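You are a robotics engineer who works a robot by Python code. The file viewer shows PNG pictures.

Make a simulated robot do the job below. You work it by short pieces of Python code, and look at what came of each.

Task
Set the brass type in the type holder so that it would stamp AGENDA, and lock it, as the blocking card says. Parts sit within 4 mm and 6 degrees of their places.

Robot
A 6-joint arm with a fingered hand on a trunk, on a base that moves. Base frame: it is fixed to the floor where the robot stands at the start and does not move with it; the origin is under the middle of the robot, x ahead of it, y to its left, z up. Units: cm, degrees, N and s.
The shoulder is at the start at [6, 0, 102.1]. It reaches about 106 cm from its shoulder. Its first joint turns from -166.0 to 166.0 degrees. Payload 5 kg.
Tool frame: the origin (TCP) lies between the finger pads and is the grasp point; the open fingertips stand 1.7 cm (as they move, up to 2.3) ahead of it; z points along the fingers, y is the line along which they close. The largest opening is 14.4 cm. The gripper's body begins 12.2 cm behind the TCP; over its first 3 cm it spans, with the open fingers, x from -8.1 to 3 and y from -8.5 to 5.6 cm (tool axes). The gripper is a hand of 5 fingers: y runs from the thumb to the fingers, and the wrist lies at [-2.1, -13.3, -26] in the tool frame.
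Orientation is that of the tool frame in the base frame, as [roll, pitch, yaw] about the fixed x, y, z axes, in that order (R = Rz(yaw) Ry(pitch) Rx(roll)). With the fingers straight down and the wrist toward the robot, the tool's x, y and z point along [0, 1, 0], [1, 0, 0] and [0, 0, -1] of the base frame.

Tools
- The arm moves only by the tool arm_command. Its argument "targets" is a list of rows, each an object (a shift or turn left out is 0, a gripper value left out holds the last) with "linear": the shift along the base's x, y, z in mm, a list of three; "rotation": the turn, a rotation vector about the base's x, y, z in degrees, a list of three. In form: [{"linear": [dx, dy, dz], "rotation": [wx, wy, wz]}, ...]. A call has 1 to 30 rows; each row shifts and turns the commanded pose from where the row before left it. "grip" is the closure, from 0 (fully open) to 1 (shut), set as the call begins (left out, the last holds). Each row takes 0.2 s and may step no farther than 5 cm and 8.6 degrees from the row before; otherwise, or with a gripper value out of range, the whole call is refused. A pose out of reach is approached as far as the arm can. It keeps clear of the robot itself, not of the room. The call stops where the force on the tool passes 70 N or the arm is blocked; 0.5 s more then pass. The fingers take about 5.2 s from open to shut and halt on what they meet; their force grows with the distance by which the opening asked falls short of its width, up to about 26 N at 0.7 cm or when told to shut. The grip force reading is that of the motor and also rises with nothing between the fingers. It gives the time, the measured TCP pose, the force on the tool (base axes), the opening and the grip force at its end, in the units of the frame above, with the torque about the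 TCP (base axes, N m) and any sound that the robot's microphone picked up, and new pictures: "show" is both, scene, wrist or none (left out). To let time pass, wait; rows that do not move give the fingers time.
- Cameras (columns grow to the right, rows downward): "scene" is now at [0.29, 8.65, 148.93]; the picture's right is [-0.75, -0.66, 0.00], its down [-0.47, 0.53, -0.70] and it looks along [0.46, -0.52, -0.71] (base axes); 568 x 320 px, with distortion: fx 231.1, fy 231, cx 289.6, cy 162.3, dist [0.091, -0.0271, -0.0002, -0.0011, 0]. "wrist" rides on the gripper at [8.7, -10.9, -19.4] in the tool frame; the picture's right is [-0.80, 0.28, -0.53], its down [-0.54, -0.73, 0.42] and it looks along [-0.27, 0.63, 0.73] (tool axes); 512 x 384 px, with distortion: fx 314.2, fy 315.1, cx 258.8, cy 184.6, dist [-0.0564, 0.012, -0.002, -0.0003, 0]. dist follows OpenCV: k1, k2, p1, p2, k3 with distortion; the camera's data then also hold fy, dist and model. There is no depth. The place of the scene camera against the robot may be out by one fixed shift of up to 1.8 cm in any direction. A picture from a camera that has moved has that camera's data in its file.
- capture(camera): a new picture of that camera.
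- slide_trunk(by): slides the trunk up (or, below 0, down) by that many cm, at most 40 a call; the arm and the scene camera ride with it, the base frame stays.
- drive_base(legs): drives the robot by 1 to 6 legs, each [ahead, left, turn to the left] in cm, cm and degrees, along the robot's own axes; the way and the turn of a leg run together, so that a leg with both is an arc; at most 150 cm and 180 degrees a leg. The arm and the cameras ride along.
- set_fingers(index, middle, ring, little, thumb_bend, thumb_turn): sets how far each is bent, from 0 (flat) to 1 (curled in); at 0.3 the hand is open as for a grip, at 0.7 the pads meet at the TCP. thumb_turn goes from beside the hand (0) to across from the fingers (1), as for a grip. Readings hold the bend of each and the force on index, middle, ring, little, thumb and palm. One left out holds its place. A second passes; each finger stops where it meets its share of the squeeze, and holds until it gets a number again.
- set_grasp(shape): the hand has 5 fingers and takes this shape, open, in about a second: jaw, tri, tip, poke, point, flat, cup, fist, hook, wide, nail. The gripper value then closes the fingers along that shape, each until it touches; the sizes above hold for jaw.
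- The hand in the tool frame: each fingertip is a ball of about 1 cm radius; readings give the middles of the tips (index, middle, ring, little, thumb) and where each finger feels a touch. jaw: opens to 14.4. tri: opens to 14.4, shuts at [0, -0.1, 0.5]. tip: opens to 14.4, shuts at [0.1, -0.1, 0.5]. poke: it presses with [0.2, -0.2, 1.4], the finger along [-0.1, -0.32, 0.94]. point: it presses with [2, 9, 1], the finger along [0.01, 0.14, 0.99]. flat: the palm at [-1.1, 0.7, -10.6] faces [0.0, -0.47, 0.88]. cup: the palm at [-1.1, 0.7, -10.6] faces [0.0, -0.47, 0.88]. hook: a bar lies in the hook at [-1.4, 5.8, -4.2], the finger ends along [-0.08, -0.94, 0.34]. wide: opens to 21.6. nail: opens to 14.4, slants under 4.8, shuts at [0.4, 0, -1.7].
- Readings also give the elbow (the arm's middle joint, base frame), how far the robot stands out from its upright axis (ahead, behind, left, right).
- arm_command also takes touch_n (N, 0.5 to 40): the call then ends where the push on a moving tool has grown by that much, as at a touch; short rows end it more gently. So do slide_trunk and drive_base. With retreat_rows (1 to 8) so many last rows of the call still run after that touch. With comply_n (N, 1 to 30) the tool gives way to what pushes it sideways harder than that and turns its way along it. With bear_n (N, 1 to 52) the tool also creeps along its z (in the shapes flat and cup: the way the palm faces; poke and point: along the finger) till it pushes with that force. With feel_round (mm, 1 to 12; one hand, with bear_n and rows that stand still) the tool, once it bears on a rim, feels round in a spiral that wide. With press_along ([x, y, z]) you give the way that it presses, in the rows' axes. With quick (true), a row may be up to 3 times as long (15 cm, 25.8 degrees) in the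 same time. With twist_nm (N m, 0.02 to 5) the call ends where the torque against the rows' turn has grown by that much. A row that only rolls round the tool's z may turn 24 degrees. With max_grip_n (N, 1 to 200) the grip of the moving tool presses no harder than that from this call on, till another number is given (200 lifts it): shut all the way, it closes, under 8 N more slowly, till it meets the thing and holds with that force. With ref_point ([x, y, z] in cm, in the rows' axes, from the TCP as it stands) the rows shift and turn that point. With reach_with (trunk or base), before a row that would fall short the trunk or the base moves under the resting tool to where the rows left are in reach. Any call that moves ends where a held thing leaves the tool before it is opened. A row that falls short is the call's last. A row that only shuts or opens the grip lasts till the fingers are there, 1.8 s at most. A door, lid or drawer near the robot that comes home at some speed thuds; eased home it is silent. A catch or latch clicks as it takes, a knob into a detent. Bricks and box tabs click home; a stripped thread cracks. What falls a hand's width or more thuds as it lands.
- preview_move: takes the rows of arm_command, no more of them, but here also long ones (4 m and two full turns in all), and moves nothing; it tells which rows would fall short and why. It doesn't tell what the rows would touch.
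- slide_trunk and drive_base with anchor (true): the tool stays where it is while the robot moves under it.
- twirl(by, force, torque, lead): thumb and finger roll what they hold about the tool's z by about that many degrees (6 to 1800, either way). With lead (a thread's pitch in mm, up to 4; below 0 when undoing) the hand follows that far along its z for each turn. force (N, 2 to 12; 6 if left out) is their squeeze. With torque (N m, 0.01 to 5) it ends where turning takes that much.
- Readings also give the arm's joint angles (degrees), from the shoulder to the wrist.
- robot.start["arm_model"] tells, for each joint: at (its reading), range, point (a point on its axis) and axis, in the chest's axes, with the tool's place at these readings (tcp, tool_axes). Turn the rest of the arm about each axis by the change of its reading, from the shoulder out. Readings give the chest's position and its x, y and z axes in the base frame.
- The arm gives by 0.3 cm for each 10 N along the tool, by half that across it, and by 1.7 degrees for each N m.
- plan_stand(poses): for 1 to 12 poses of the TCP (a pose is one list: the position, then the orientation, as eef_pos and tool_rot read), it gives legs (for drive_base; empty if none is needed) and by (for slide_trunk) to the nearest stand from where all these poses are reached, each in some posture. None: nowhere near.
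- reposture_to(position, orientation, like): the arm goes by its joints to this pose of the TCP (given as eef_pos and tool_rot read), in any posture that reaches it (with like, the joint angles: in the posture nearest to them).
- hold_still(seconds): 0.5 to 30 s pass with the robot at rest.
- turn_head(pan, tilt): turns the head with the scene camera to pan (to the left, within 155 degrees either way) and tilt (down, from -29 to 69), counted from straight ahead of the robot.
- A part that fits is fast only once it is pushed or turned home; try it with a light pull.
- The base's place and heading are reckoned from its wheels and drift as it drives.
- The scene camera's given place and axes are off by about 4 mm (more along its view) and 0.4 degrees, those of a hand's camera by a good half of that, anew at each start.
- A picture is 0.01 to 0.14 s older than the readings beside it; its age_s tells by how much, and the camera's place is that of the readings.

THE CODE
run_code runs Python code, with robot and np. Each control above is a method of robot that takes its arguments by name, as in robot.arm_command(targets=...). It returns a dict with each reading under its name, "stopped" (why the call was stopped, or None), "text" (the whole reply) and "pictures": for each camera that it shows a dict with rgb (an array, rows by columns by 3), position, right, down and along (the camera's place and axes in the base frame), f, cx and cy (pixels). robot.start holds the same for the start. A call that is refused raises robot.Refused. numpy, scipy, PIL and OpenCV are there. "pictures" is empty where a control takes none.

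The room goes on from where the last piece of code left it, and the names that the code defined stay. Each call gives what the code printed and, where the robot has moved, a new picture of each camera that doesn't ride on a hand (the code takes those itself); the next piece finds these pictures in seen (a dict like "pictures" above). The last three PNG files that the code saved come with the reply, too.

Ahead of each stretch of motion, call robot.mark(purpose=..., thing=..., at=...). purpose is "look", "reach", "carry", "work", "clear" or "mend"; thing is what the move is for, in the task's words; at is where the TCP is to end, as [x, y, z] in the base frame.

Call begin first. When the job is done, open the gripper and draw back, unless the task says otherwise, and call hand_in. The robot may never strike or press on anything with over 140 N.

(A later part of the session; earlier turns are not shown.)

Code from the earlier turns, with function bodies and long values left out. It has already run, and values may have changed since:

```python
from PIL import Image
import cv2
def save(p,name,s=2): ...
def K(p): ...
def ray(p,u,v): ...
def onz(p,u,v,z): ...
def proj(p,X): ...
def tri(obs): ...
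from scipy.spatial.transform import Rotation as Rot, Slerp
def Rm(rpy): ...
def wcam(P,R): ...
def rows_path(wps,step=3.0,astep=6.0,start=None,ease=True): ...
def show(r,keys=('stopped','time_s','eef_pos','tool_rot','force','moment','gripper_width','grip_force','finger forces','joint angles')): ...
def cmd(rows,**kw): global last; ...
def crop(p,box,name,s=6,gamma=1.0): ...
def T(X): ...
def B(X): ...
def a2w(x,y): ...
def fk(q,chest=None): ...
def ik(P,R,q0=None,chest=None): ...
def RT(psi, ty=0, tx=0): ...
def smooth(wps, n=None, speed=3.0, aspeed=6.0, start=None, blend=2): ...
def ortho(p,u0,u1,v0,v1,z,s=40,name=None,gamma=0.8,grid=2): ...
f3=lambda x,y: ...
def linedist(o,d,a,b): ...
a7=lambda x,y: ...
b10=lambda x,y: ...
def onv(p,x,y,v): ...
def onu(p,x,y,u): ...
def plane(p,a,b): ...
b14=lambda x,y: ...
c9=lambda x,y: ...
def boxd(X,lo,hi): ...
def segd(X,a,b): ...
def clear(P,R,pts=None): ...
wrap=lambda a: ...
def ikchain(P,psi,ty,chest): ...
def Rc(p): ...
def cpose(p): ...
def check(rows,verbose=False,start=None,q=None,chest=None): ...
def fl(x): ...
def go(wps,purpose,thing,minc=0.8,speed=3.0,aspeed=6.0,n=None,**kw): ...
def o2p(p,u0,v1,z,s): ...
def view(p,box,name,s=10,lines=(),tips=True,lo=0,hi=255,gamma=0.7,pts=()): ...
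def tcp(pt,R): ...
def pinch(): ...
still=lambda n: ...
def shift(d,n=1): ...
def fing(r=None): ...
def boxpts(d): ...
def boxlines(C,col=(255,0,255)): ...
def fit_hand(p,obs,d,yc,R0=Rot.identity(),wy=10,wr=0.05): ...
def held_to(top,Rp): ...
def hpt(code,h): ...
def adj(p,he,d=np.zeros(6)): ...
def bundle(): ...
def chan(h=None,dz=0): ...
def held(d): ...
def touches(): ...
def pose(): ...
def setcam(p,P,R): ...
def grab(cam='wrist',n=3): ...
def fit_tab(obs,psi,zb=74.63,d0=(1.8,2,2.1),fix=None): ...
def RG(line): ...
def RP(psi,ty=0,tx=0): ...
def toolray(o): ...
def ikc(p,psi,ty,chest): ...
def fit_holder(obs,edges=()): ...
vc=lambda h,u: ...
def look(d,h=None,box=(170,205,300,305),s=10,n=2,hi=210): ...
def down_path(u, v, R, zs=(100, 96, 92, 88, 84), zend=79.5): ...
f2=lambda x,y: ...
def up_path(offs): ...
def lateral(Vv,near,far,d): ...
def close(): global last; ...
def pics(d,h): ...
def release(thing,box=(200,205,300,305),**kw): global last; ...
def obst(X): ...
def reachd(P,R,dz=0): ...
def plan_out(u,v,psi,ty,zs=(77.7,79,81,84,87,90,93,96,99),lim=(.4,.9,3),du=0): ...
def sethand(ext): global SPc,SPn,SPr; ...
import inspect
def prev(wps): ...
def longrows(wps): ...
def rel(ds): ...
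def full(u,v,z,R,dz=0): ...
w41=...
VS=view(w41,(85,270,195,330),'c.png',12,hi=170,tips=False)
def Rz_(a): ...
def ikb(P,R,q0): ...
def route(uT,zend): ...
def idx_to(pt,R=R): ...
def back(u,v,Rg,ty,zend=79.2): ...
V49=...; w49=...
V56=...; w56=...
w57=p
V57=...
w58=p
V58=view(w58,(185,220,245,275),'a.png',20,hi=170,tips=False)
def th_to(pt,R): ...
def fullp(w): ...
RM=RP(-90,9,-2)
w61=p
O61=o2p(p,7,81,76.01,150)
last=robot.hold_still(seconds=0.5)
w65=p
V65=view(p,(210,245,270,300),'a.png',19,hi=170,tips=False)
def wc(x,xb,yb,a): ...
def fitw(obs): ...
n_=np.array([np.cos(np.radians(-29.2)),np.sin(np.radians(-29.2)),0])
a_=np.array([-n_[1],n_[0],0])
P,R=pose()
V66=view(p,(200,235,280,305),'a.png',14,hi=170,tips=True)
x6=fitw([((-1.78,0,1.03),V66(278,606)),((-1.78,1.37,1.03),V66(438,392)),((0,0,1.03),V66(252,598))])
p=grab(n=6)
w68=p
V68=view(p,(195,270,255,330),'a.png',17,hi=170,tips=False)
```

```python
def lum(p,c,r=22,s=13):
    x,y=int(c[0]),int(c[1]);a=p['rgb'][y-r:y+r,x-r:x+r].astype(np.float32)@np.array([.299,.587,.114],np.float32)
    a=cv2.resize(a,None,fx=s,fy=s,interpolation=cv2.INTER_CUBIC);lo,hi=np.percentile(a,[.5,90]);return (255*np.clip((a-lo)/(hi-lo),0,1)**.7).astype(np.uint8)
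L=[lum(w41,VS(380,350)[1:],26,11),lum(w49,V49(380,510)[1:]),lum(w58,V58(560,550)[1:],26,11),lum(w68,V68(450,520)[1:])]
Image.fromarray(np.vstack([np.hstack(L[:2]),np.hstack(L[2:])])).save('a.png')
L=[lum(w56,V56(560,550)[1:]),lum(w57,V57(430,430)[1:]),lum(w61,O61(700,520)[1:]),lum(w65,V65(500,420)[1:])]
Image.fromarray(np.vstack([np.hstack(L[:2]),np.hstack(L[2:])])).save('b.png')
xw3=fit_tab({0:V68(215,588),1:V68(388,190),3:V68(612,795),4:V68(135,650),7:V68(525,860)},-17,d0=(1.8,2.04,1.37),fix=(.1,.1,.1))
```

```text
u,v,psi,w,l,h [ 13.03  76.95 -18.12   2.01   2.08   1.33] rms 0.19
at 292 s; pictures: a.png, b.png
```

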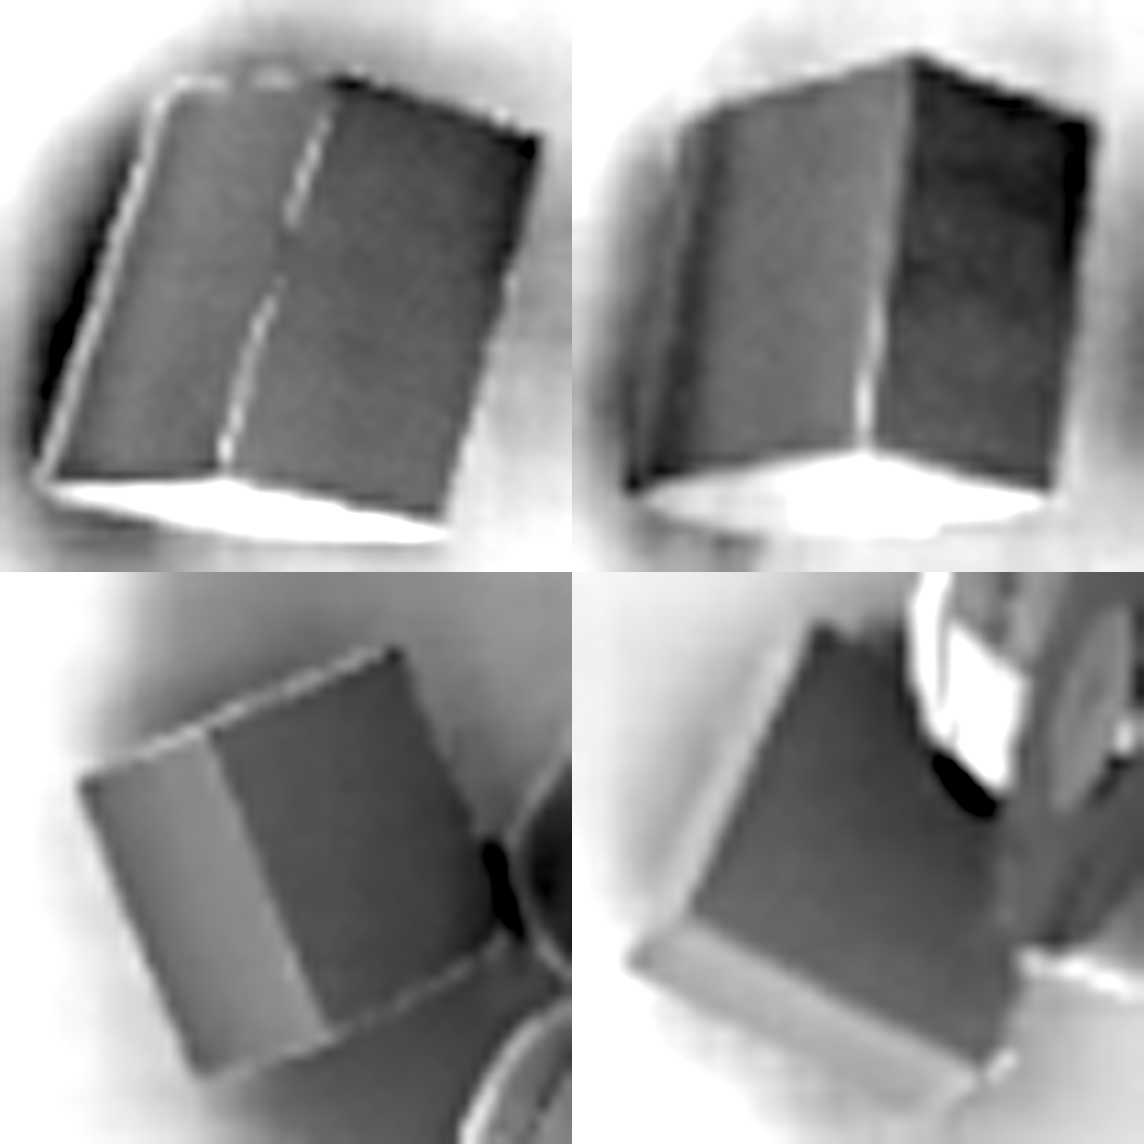

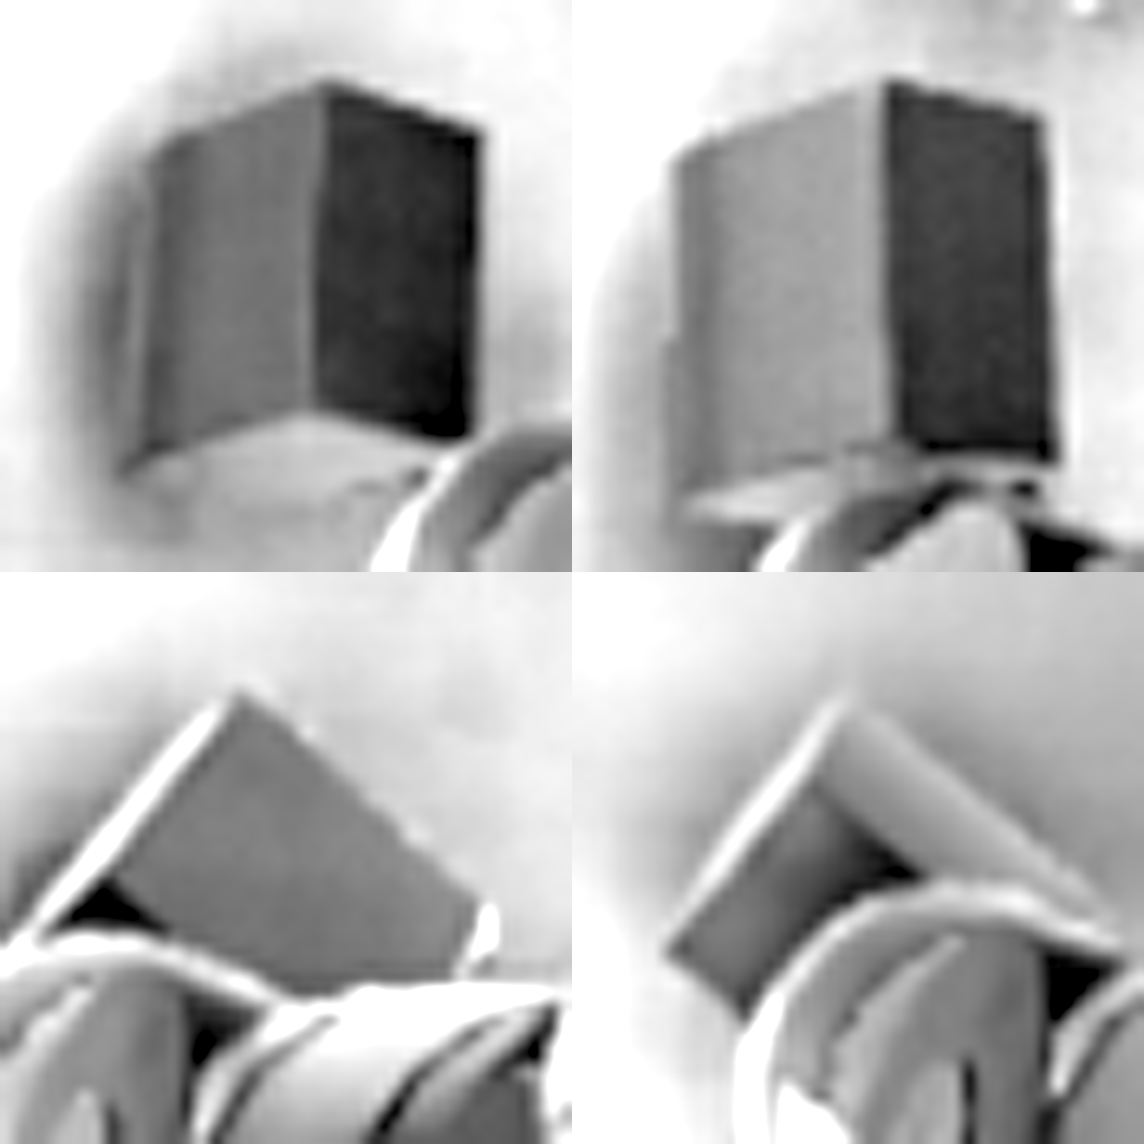

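```python
Pc=pose()[0]+np.array([0,0,.05]);Rc=pose()[1];Nc=3
def gof(wps,purpose,thing,speed=3,aspeed=6,minc=.8,**kw):
    # like go, but from a pose estimate averaged over several readings
    global Pc,Rc,Nc
    rows=smooth([(B(p),R) for p,R in wps],speed=speed,aspeed=aspeed,start=(Pc,Rc))
    c=check(rows);t=robot.preview_move(targets=rows)['text'].split('\n')[0]
    if c<minc or not t.startswith('every'): print('NOT MOVED',t);return None
    robot.mark(purpose=purpose,thing=thing,at=fl(B(wps[-1][0])))
    r=cmd(rows,**kw);P,R=pose()
    if last['stopped']: Pc,Rc,Nc=P,R,1
    else:
        Pn=B(wps[-1][0]);Nc=min(Nc+1,5);print('read-cmd',T(P-Pn).round(2));Pc=Pn+(P-Pn)/Nc;Rc=wps[-1][1]
    return r
r=gof([th_to((11.2,78.2,78.6),RM),th_to((10.85,78.3,77.6),RM),th_to((10.9,78.27,76.5),RM)],'mend','red wedge',speed=.8)
r=gof([th_to((11.0,78.28,76.25),RM),th_to((12.45,78.67,76.22),RM),th_to((11.85,78.45,76.22),RM)],'mend','red wedge',speed=.22,touch_n=8)
fing();touches()
p=grab(n=3);w69=p
P,R=pose();print([T(P+R.apply(t)).round(2) for t in p['tips'][[0,4]]],last['force'])
ortho(p,9,16,74,81,76.01,150,'b.png',gamma=.6,grid=1);O69=o2p(p,9,81,76.01,150)
```

```text
rows 9 worst (2.2, 'card', 'palm', 0) end (3.2, 'wall', 'cam') [ 41  60   0  55 -65  80  95]
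{'stopped': None, 'time_s': 294.2, 'eef_pos': [57.52, -53.72, 76.88], 'tool_rot': [179.8, -9.3, -48.7], 'force': [-0.1, -1.1, 0.2], 'moment': [0.01, 0.01, 0.01], 'gripper_width': 4.54, 'grip_force': 0.1, 'finger forces': [0.0, 0.1, 0.1, 0.0, 0.1, 0.1], 'joint angles': [41.0, 59.9, 0.0, 55.6, -64.6, 79.8, 95.8]}
Traceback (most recent call last):
  File "code154", line 14, in <module>
    r=gof([th_to((11.2,78.2,78.6),RM),th_to((10.85,78.3,77.6),RM),th_to((10.9,78.27,76.5),RM)],'mend','red wedge',speed=.8)
  File "code154", line 9, in gof
    r=cmd(rows,**kw);P,R=pose()
                         ~~~~^^
  File "code35", line 5, in pose
    p=robot.capture(camera='wrist')['pictures']['wrist'];a=cpose(p);b=_pose()
                                                           ~~~~~^^^
  File "code15", line 9, in cpose
    R=Rc(p)*CR.inv();return p['position']-R.apply(CT),R
      ~~^^^
TypeError: 'scipy.spatial.transform._rotation.Rotation' object is not callable
at 294 s; pictures: scene
```

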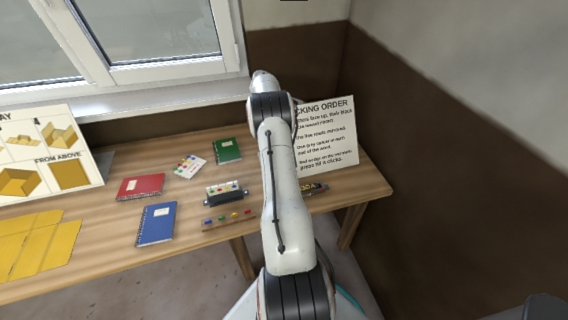

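```python
def Rc(p):
    M=np.array([p['right'],p['down'],p['along']]).T;return Rot.from_matrix(M)
Pn=B(th_to((10.9,78.27,76.5),RM)[0]);print(T(pose()[0]-Pn).round(2))
EST=dict(P=Pn+(pose()[0]-Pn)/4,R=RM,n=4)
def gof(wps,purpose,thing,speed=3,aspeed=6,minc=.8,**kw):
    # like go, but from a pose estimate averaged over several readings
    rows=smooth([(B(p),R) for p,R in wps],speed=speed,aspeed=aspeed,start=(EST['P'],EST['R']))
    c=check(rows);t=robot.preview_move(targets=rows)['text'].split('\n')[0]
    if c<minc or not t.startswith('every'): print('NOT MOVED',t);return None
    robot.mark(purpose=purpose,thing=thing,at=fl(B(wps[-1][0])))
    r=cmd(rows,**kw);P,R=pose()
    if last['stopped']: EST.update(P=P,R=R,n=1)
    else:
        Pn=B(wps[-1][0]);n=min(EST['n']+1,5);print('read-cmd',T(P-Pn).round(2));EST.update(P=Pn+(P-Pn)/n,R=wps[-1][1],n=n)
    return r
r=gof([th_to((11.0,78.28,76.25),RM),th_to((12.45,78.67,76.22),RM),th_to((11.85,78.45,76.22),RM)],'mend','red wedge',speed=.22,touch_n=8)
fing();touches()
p=grab(n=3);w69=p
P,R=pose();print([T(P+R.apply(t)).round(2) for t in p['tips'][[0,4]]],last['force'])
ortho(p,9,16,74,81,76.01,150,'b.png',gamma=.6,grid=1);O69=o2p(p,9,81,76.01,150)
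```

```text
[ 0.01 -0.05  0.04]
rows 13 worst (2.9, 'wall', 'cam', 7) end (3.1, 'wall', 'cam') [ 42  61   0  54 -65  80  95]
{'stopped': None, 'time_s': 297.3, 'eef_pos': [57.08, -54.56, 76.58], 'tool_rot': [179.8, -9.3, -48.7], 'force': [-0.8, -0.4, -0.2], 'moment': [0.0, 0.0, 0.03], 'gripper_width': 4.43, 'grip_force': 0.1, 'finger forces': [0.0, 0.0, 0.0, 0.0, 0.0, 0.0], 'joint angles': [41.7, 60.9, 0.0, 54.3, -64.5, 79.6, 95.1]}
read-cmd [-0.04 -0.04 -0.08]
t 297.3 w 4.43 gf 0.1 [0.56, 0.97, 0.97, 0.97, 0.62, 1.0] [0.0, 0.0, 0.0, 0.0, 0.0, 0.0] [0.69, 3.44, 0.62] [-1.41, -1.42, -7.49] [-0.15, -2.32, 0.32] None
touch at []
[array([17.59, 77.58, 76.04]), array([11.8 , 78.26, 76.18])] [-0.8, -0.4, -0.2]
at 297 s; pictures: scene, b.png
```

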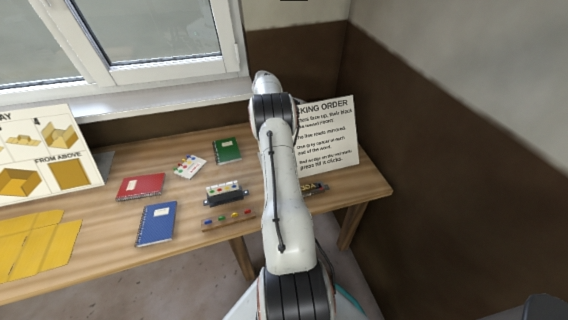

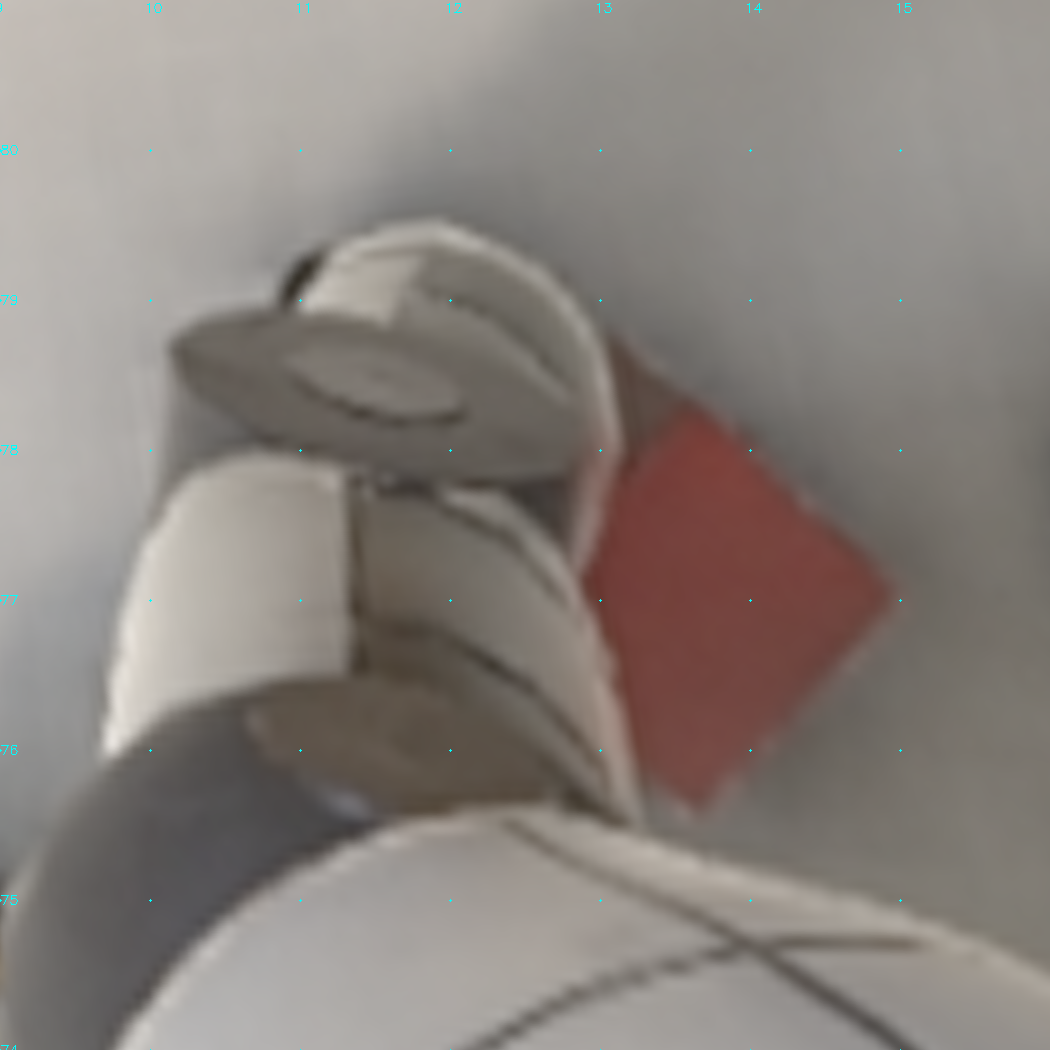

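```python
RM2=RP(-101,11,-2);TT=np.array([-.1,-2.35,.36])
pv=np.array([14.22,76.42,74.63]);nn=np.array([.74,-.673,0]);aa=np.array([.673,.74,0])
arc=[(-3.15,1.6),(-2.88,1.62),(-2.48,2.07),(-1.96,2.47),(-1.36,2.79),(-.95,3.05),(-.55,3.3),(-.15,3.44),(.35,3.5),(.55,3.5)]
r=gof([th_to(pv+.25*aa+a*nn+[0,0,b],RM2) for a,b in arc],'mend','red wedge',speed=.2,aspeed=3,touch_n=12,minc=1.5)
fing();touches()
p=grab(n=1);w70=p
P,R=pose();print([T(P+R.apply(t)).round(2) for t in p['tips'][[0,4]]],last['force'])
V70=view(p,(200,235,280,305),'a.png',14,hi=170,tips=True)
def wlines(x,H=2.1,c=.3,W=1.37):
    prof=[(-H,-c),(-H,W-c),(-c,W-c),(0,W-2*c),(0,0),(-c,-c),(-H,-c)]
    return [(np.array([B(wc(x,a,b,s)) for a,b in prof]),(255,0,255)) for s in(1.02,-1.02)]
p2=pv+.42*nn
view(p,(200,235,280,305),'b.png',14,hi=170,tips=False,lines=wlines([p2[0],p2[1],-42.3,90]))
```

```text
rows 28 worst (2.2, 'wall', 'cam', 4) end (2.8, 'card', 'palm') [ 44  59   0  54 -65  86 100]
{'stopped': None, 'time_s': 303.2, 'eef_pos': [53.59, -55.55, 78.53], 'tool_rot': [-179.5, -11.5, -59.6], 'force': [0.4, 0.4, 1.3], 'moment': [0.03, -0.02, -0.04], 'gripper_width': 4.53, 'grip_force': 0.3, 'finger forces': [0.0, 0.0, 0.1, 0.0, 0.7, 0.1], 'joint angles': [43.8, 58.9, 0.0, 55.3, -65.1, 84.9, 100.3]}
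read-cmd [-0.07  0.03 -0.  ]
t 303.2 w 4.53 gf 0.3 [0.56, 0.97, 0.97, 0.97, 0.62, 1.0] [0.0, 0.0, 0.1, 0.0, 0.7, 0.1] [0.69, 3.44, 0.62] [-1.41, -1.42, -7.49] [-0.03, -2.41, 0.32] [None, None, None, None, [-0.36, -2.41, 1.46]]
touch at [None, None, None, None, [14.65, 76.26, 77.01]]
[array([20.29, 74.46, 77.99]), array([14.7 , 76.34, 78.19])] [0.4, 0.4, 1.3]
at 303 s; pictures: scene, a.png, b.png
```

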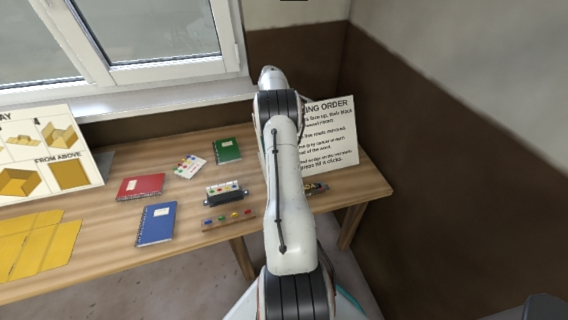

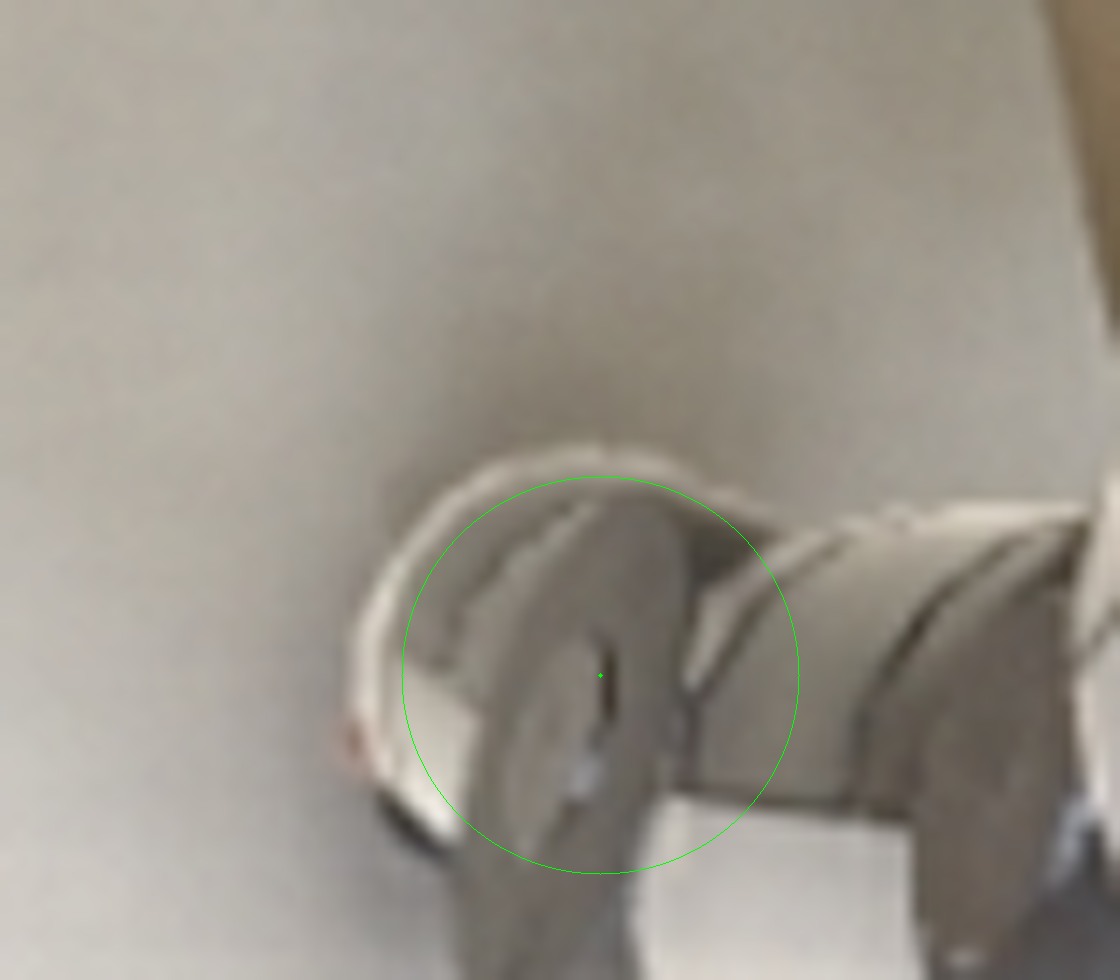

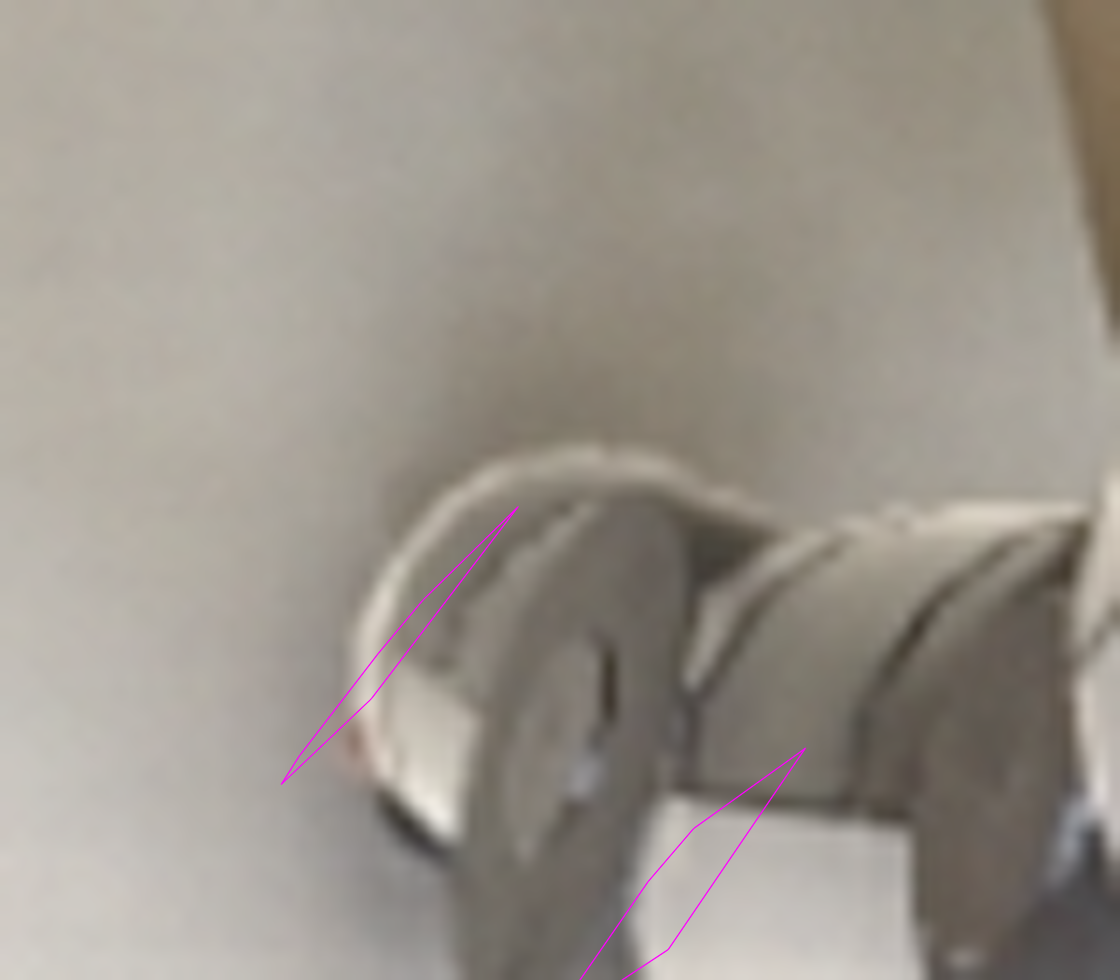

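```python
p=grab(n=8);w71=p
V71=view(p,(212,272,242,302),'a.png',32,hi=170,tips=False)
for zz in(.1,.2,.3,1.6,1.75,1.9,2.0):
    d=T(onz(*V70(335,752),74.63+zz))-p2;print(zz,(d@nn).round(2),(d@aa).round(2))
for t in(55,63,70,77,84,90):
    x=[0,0,0,t];print(t,'lower edge',wc(x,-2.1,-.3,0).round(2)-[0,0,74.63],'chamfer',wc(x,-.3,-.3,0).round(2)-[0,0,74.63],'upper',wc(x,-2.1,1.07,0).round(2)-[0,0,74.63])
d=np.array([14.65,76.26,77.01])-p2;print(d@nn,d@aa)
```

```text
0.1 0.12 0.88
0.2 0.08 0.88
0.3 0.04 0.89
1.6 -0.46 0.97
1.75 -0.51 0.98
1.9 -0.57 0.99
2.0 -0.61 0.99
55 lower edge [-1.45  0.    1.55] chamfer [-0.42  0.    0.07] upper [-0.33  0.    2.33]
63 lower edge [-1.22  0.    1.73] chamfer [-0.4   0.    0.13] upper [-0.    0.    2.36]
70 lower edge [-1.    0.    1.87] chamfer [-0.38  0.    0.18] upper [0.29 0.   2.34]
77 lower edge [-0.76  0.    1.98] chamfer [-0.36  0.    0.22] upper [0.57 0.   2.29]
84 lower edge [-0.52  0.    2.06] chamfer [-0.33  0.    0.27] upper [0.84 0.   2.2 ]
90 lower edge [-0.3  0.   2.1] chamfer [-0.3  0.   0.3] upper [1.07 0.   2.1 ]
0.005657819999992458 0.17099000000000725
at 303 s; pictures: a.png
```

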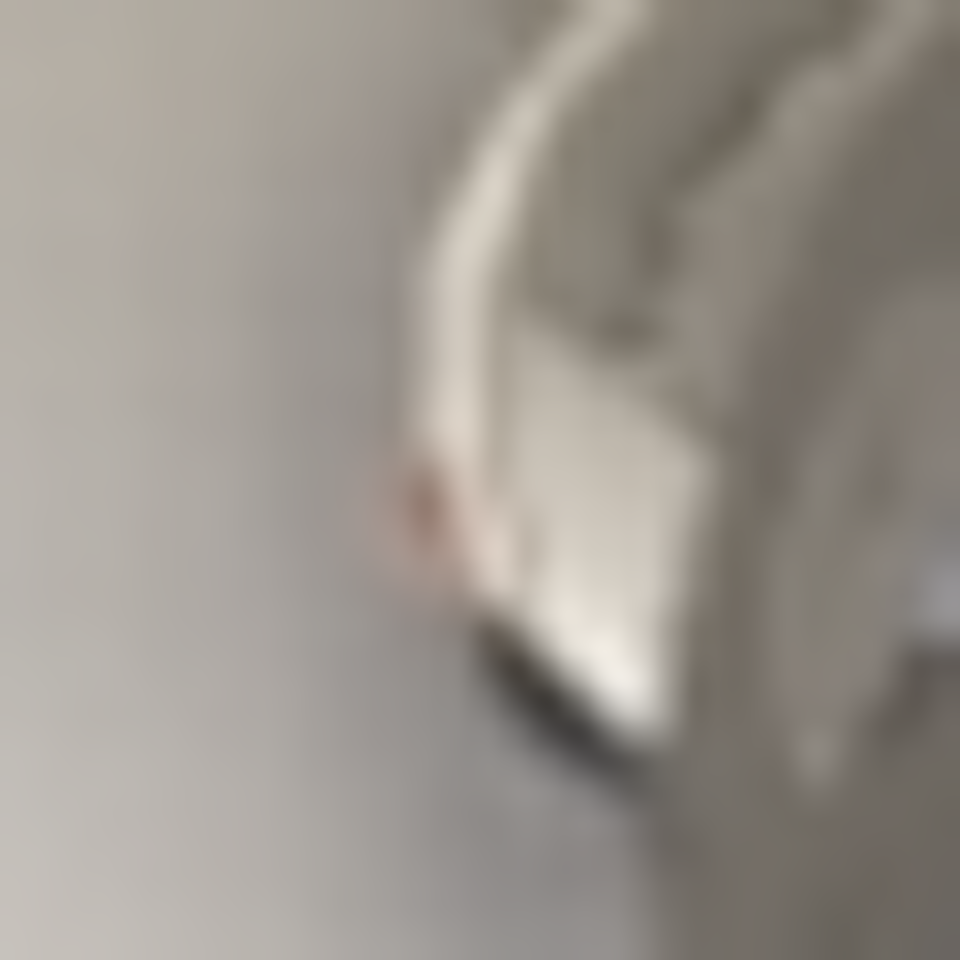

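```python
Pt=T(EST['P'])
r=gof([(Pt+[0,0,.3],RM2),(Pt+[0,0,1.3],RM2)],'mend','red wedge',speed=.25)
fing();touches()
p=grab(n=1);w72=p
V72=view(p,(190,245,280,325),'a.png',12,hi=170,tips=False,lines=wlines([*(p2+.4*nn)[:2],-42.3,90]))
```

```text
rows 8 worst (2.0, 'card', 'palm', 7) end (2.0, 'card', 'palm') [ 44  58   0  55 -65  86  99]
{'stopped': None, 'time_s': 304.9, 'eef_pos': [53.59, -55.55, 79.66], 'tool_rot': [-179.5, -11.5, -59.6], 'force': [0.6, 0.9, 0.9], 'moment': [-0.01, -0.01, 0.02], 'gripper_width': 4.49, 'grip_force': 0.1, 'finger forces': [0.1, 0.0, 0.0, 0.0, 0.1, 0.1], 'joint angles': [43.8, 58.0, 0.0, 55.1, -65.3, 86.0, 99.2]}
read-cmd [-0.01  0.05 -0.11]
t 304.9 w 4.49 gf 0.1 [0.56, 0.97, 0.97, 0.97, 0.63, 1.0] [0.1, 0.0, 0.0, 0.0, 0.1, 0.1] [0.69, 3.44, 0.62] [-1.41, -1.42, -7.49] [-0.03, -2.41, 0.32] None
touch at []
at 305 s; pictures: scene, a.png
```

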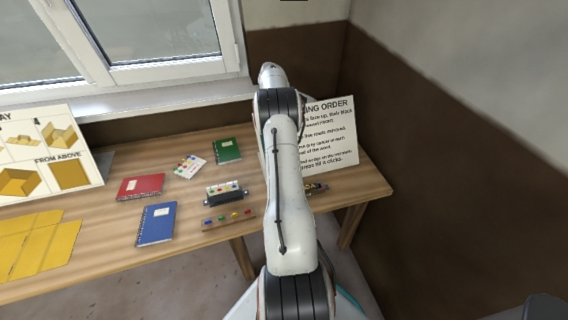

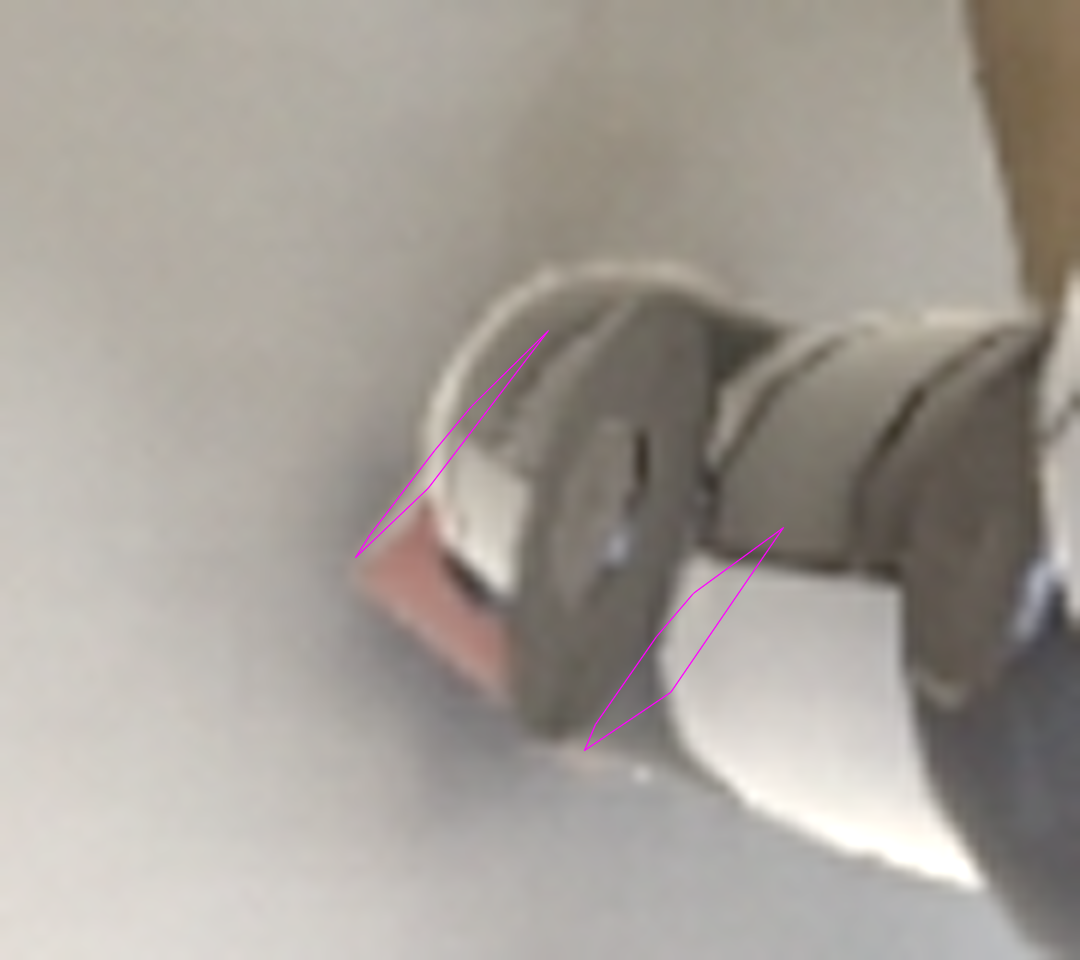

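```python
uW,vW=14.97,75.6
print([(ty,min(full(uW,vW,z,RP(-48,ty,0))[0] for z in(76.3,79.3))) for ty in(-11,-14,-17,-20)])
RW=RP(-48,-15,0)
r=gof([(tcp((16,75.9,79.6),RP(-75,-3,-1)),RP(-75,-3,-1)),(tcp((uW,vW,79.2),RW),RW)],'reach','red wedge',speed=1.5,aspeed=6,minc=1.5)
p=grab(n=6);w73=p
DW=(1.37,2.04,2.1)
Cw=B([uW,vW,76.73])+RT(-42).apply(boxpts(DW))
c=proj(p,Cw).mean(0).astype(int)
V73=view(p,(c[0]-30,c[1]-30,c[0]+30,c[1]+30),'a.png',18,hi=170,tips=False)
view(p,(c[0]-70,c[1]-55,c[0]+65,c[1]+70),'b.png',8,lines=boxlines(Cw),hi=220)
```

```text
[(-11, (1.6, 'card', 'wrist')), (-14, (2.1, 'sill', 'cam')), (-17, (1.3, 'sill', 'cam')), (-20, (0.7, 'sill', 'cam'))]
rows 12 worst (1.9, 'card', 'palm', 2) end (3.0, 'sill', 'cam') [ 42  53   0  65 -69  67  58]
{'stopped': None, 'time_s': 307.8, 'eef_pos': [54.43, -54.11, 79.75], 'tool_rot': [175.5, 14.4, -6.7], 'force': [-0.8, 0.1, 0.8], 'moment': [0.05, -0.04, -0.04], 'gripper_width': 4.49, 'grip_force': 0.1, 'finger forces': [0.0, 0.0, 0.1, 0.0, 0.0, 0.1], 'joint angles': [42.2, 52.6, 0.0, 65.5, -68.8, 66.3, 58.2]}
read-cmd [ 0.03 -0.07 -0.07]
at 308 s; pictures: scene, a.png, b.png
```

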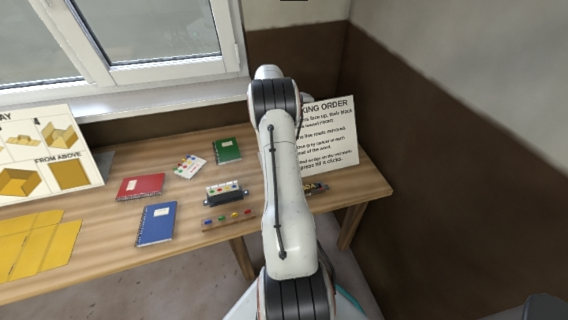

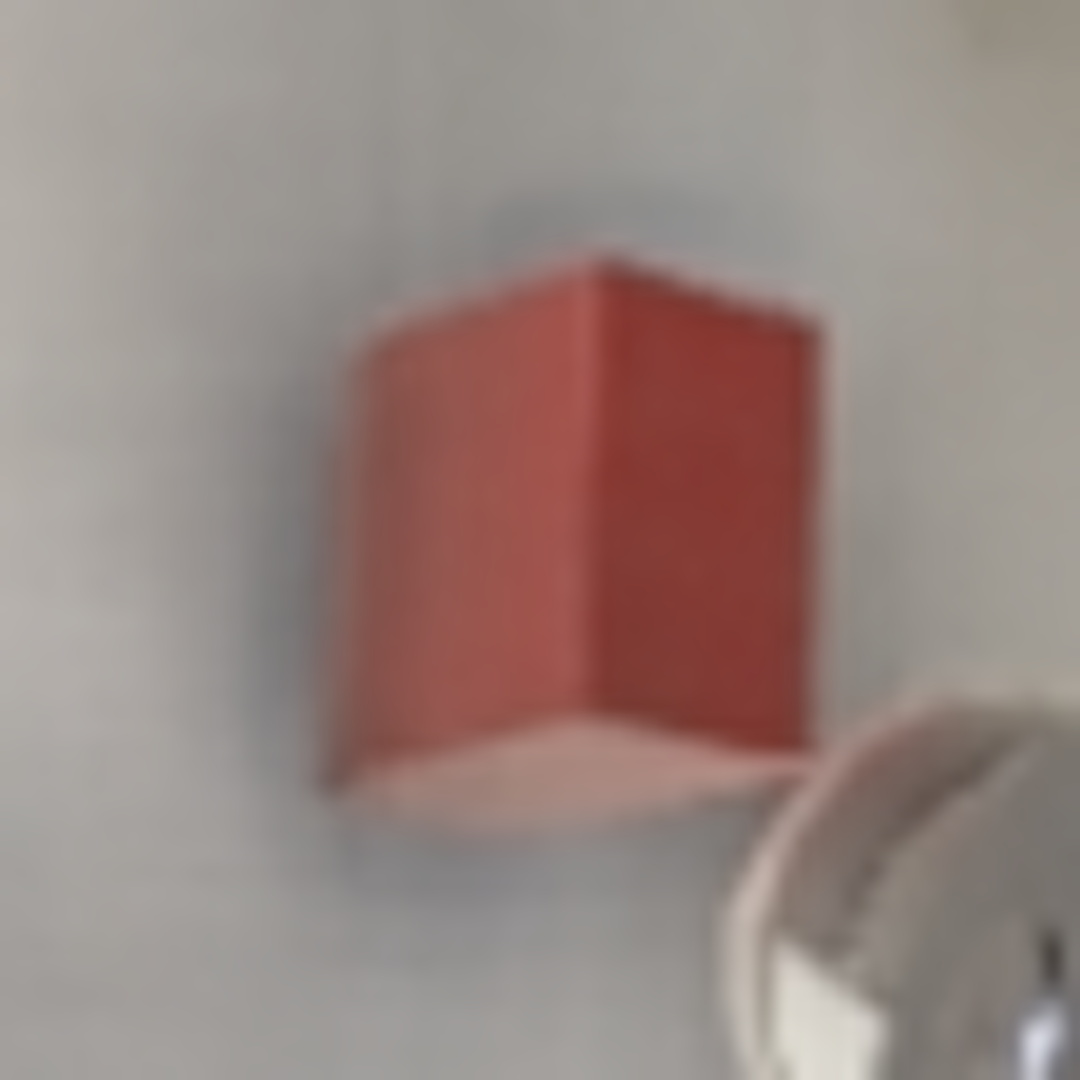

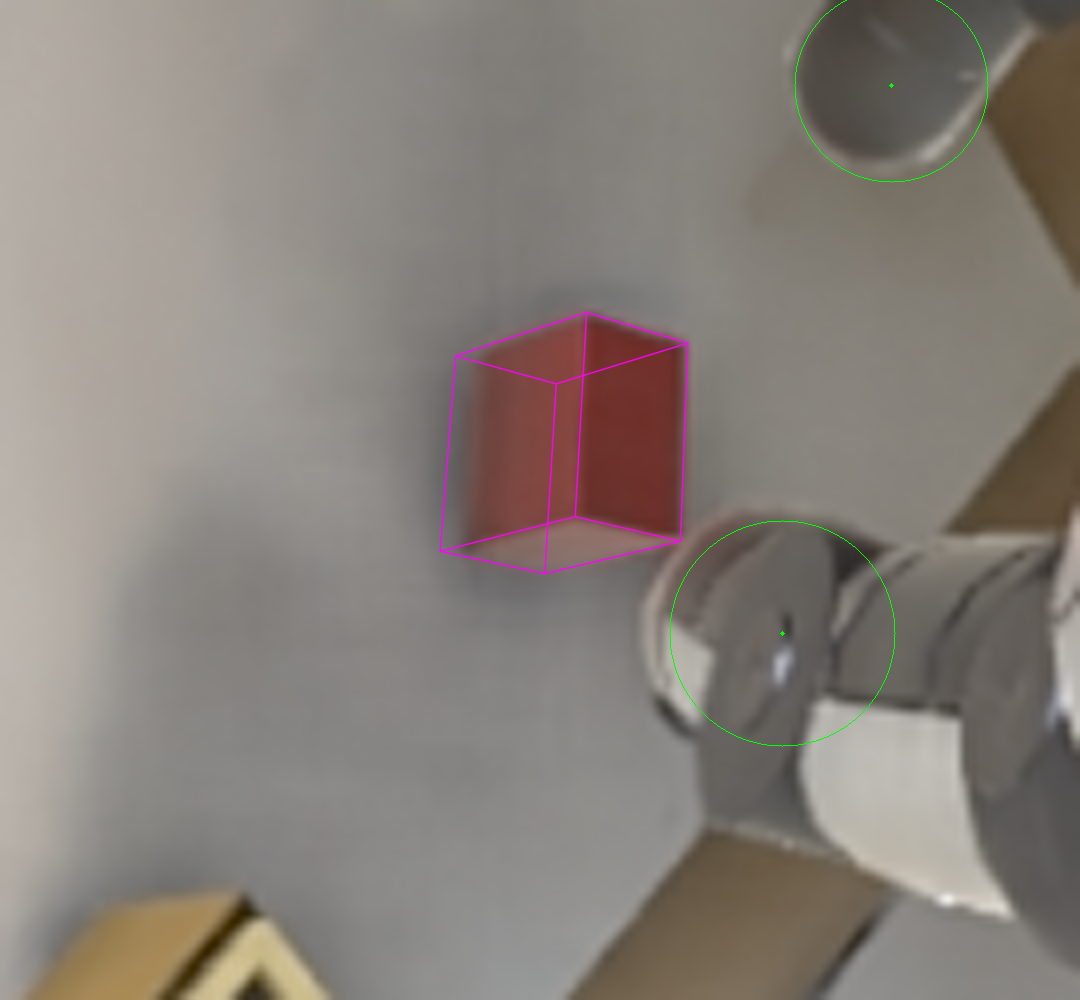

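```python
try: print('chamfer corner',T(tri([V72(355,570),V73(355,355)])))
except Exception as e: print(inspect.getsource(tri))
xw=fit_tab({0:V73(603,250),1:V73(830,322),2:V73(812,762),3:V73(585,710),4:V73(357,352),7:V73(318,793)},-42,zb=74.93,d0=(1.37,2.04,1.8),fix=(2,2,.5))
uW,vW=xw[:2]
robot.mark(purpose='reach',thing='red wedge',at=fl(B(tcp((uW,vW,76.38),RW))))
last=robot.set_fingers(index=0.61);fing()
RW=RP(xw[2]-6,-14,0)
r=gof([(tcp((uW,vW,78.2),RW),RW),(tcp((uW,vW,76.38),RW),RW)],'reach','red wedge',speed=.5,aspeed=2.5,touch_n=4,minc=1.4)
print(pinch());touches();fing()
p=grab(n=4);w74=p
Cw=B([uW,vW,74.93+xw[5]])+RT(xw[2]).apply(boxpts(xw[3:6]))
V74=view(p,(205,205,295,295),'b.png',12,hi=170,tips=True,lines=boxlines(Cw))
P,R=pose();print([RT(xw[2]).inv().apply(P+R.apply(t)-Cw[:4].mean(0)).round(2) for t in list(p['tips'][[0,4]])+[(.96,1.72,.5),(-.05,-1.95,.45)]],last['force'])
```

```text
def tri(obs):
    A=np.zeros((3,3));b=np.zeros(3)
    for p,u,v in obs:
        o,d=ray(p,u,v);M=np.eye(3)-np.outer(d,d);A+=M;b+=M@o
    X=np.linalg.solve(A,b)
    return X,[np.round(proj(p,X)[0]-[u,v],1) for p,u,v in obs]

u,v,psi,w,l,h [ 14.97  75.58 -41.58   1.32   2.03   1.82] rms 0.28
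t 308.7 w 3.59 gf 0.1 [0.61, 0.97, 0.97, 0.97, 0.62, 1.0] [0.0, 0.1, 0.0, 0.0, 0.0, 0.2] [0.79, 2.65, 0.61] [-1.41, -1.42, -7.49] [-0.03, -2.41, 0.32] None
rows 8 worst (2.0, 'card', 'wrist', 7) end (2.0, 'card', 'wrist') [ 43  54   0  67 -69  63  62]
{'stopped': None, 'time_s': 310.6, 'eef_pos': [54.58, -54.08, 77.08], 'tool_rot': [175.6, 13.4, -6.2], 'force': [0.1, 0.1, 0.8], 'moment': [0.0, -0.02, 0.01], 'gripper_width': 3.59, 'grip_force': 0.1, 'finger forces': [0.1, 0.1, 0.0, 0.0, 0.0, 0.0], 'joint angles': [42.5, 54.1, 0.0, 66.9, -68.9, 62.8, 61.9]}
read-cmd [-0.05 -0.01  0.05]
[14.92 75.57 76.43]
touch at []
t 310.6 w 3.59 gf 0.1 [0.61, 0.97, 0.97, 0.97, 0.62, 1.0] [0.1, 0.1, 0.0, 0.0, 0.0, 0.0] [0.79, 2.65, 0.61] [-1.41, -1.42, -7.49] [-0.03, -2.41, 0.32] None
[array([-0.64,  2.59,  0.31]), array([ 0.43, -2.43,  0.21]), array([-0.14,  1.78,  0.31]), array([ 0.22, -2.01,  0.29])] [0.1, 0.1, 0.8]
at 311 s; pictures: scene, b.png
```

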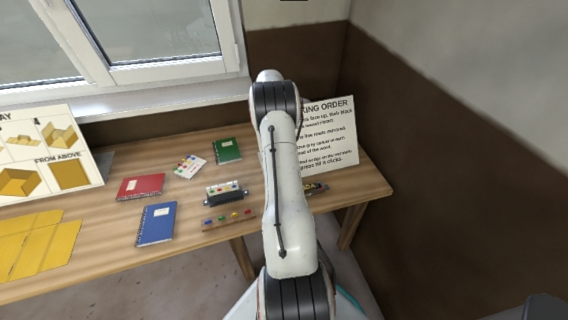

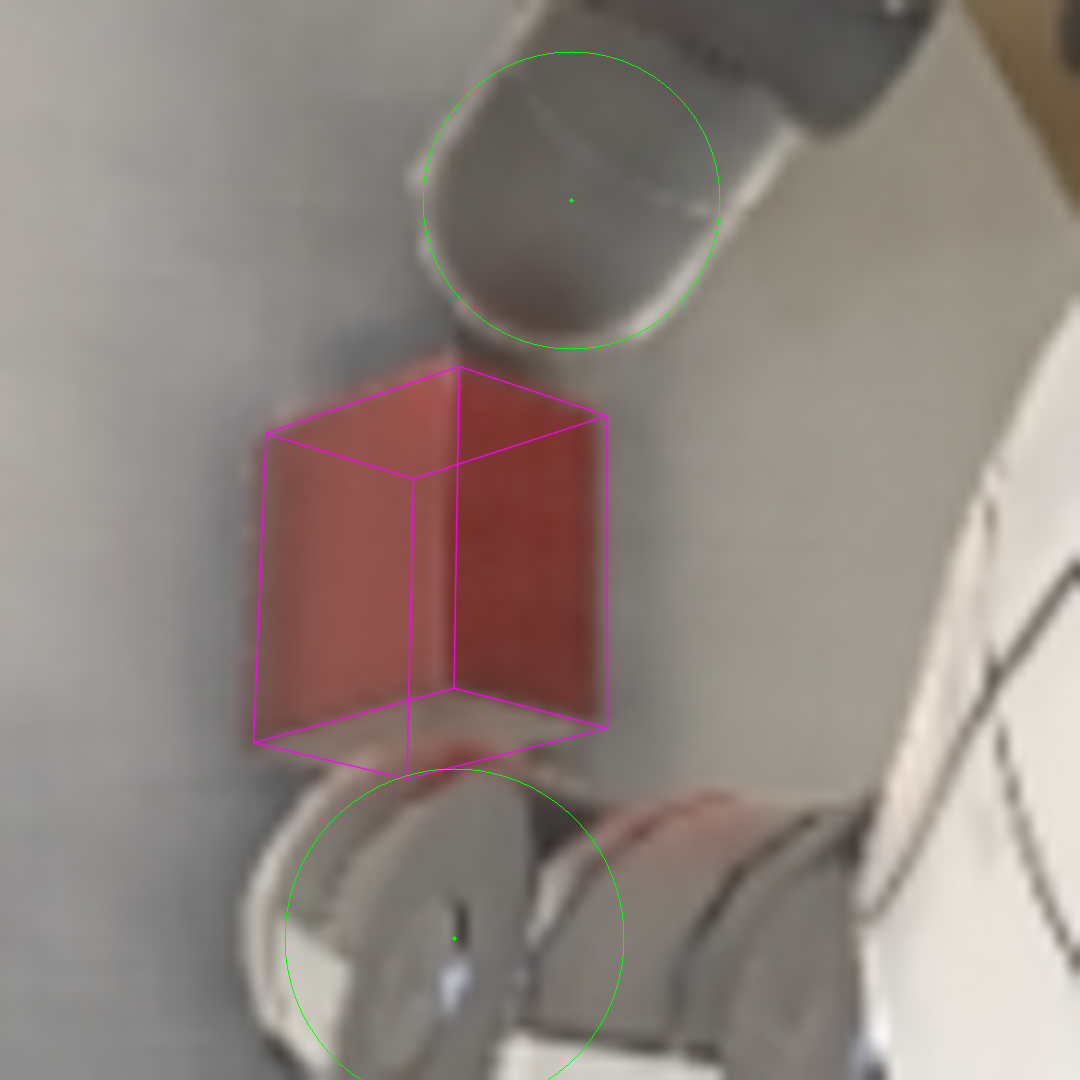

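```python
print([(ty,full(uW,vW,76.35,RP(-43.8,ty,.5))[0]) for ty in(-16,-18,-20,-22)])
RW=RP(-43.8,-18.5,.5)
xd=T(RT(xw[2]).apply([1,0,0]));yd=T(RT(xw[2]).apply([0,1,0]))
r=gof([(tcp(np.array([uW,vW,76.36])+.12*xd-.08*yd,RW),RW)],'reach','red wedge',speed=.3,aspeed=1.6,touch_n=4,minc=1.4)
p=grab(n=4);w75=p
view(p,(205,205,295,295),'a.png',10,hi=170,tips=True,lines=boxlines(Cw))
P,R=pose();print([RT(xw[2]).inv().apply(P+R.apply(t)-Cw[:4].mean(0)).round(2) for t in list(p['tips'][[0,4]])+[(.96,1.72,.5),(-.05,-1.95,.45)]],last['force'])
if r and last['stopped'] is None:
    last=robot.set_fingers(index=0.69,thumb_bend=0.65);fing();touches()
    p=grab(n=2);w76=p
    V76=view(p,(205,220,285,290),'b.png',14,hi=150,tips=False)
```

```text
[(-16, (1.8, 'card', 'wrist')), (-18, (2.1, 'card', 'wrist')), (-20, (1.9, 'sill', 'cam')), (-22, (1.6, 'sill', 'cam'))]
rows 6 worst (2.1, 'card', 'wrist', 0) end (2.2, 'card', 'wrist') [ 41  55   0  65 -72  65  57]
{'stopped': None, 'time_s': 312.1, 'eef_pos': [54.59, -54.03, 76.97], 'tool_rot': [175.0, 18.0, -2.9], 'force': [0.2, -0.4, 0.3], 'moment': [-0.01, 0.0, 0.02], 'gripper_width': 3.59, 'grip_force': 0.0, 'finger forces': [0.1, 0.0, 0.0, 0.0, 0.0, 0.1], 'joint angles': [41.6, 55.4, 0.0, 65.2, -71.5, 65.0, 57.3]}
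read-cmd [ 0.05 -0.04  0.02]
[array([-0.46,  2.6 ,  0.35]), array([ 0.31, -2.48,  0.24]), array([-0.01,  1.76,  0.37]), array([ 0.13, -2.04,  0.32])] [0.2, -0.4, 0.3]
t 313.3 w 2.4 gf 2.0 [0.65, 0.97, 0.97, 0.97, 0.66, 1.0] [2.5, 0.1, 0.0, 0.1, 2.2, 0.0] [0.85, 1.72, 0.72] [-1.41, -1.42, -7.49] [0.02, -2.13, 0.52] [[0.62, 0.89, 0.64], None, None, None, [0.34, -1.22, 0.44]]
touch at [[15.67, 76.19, 76.48], None, None, None, [13.97, 74.89, 76.57]]
at 313 s; pictures: scene, a.png, b.png
```

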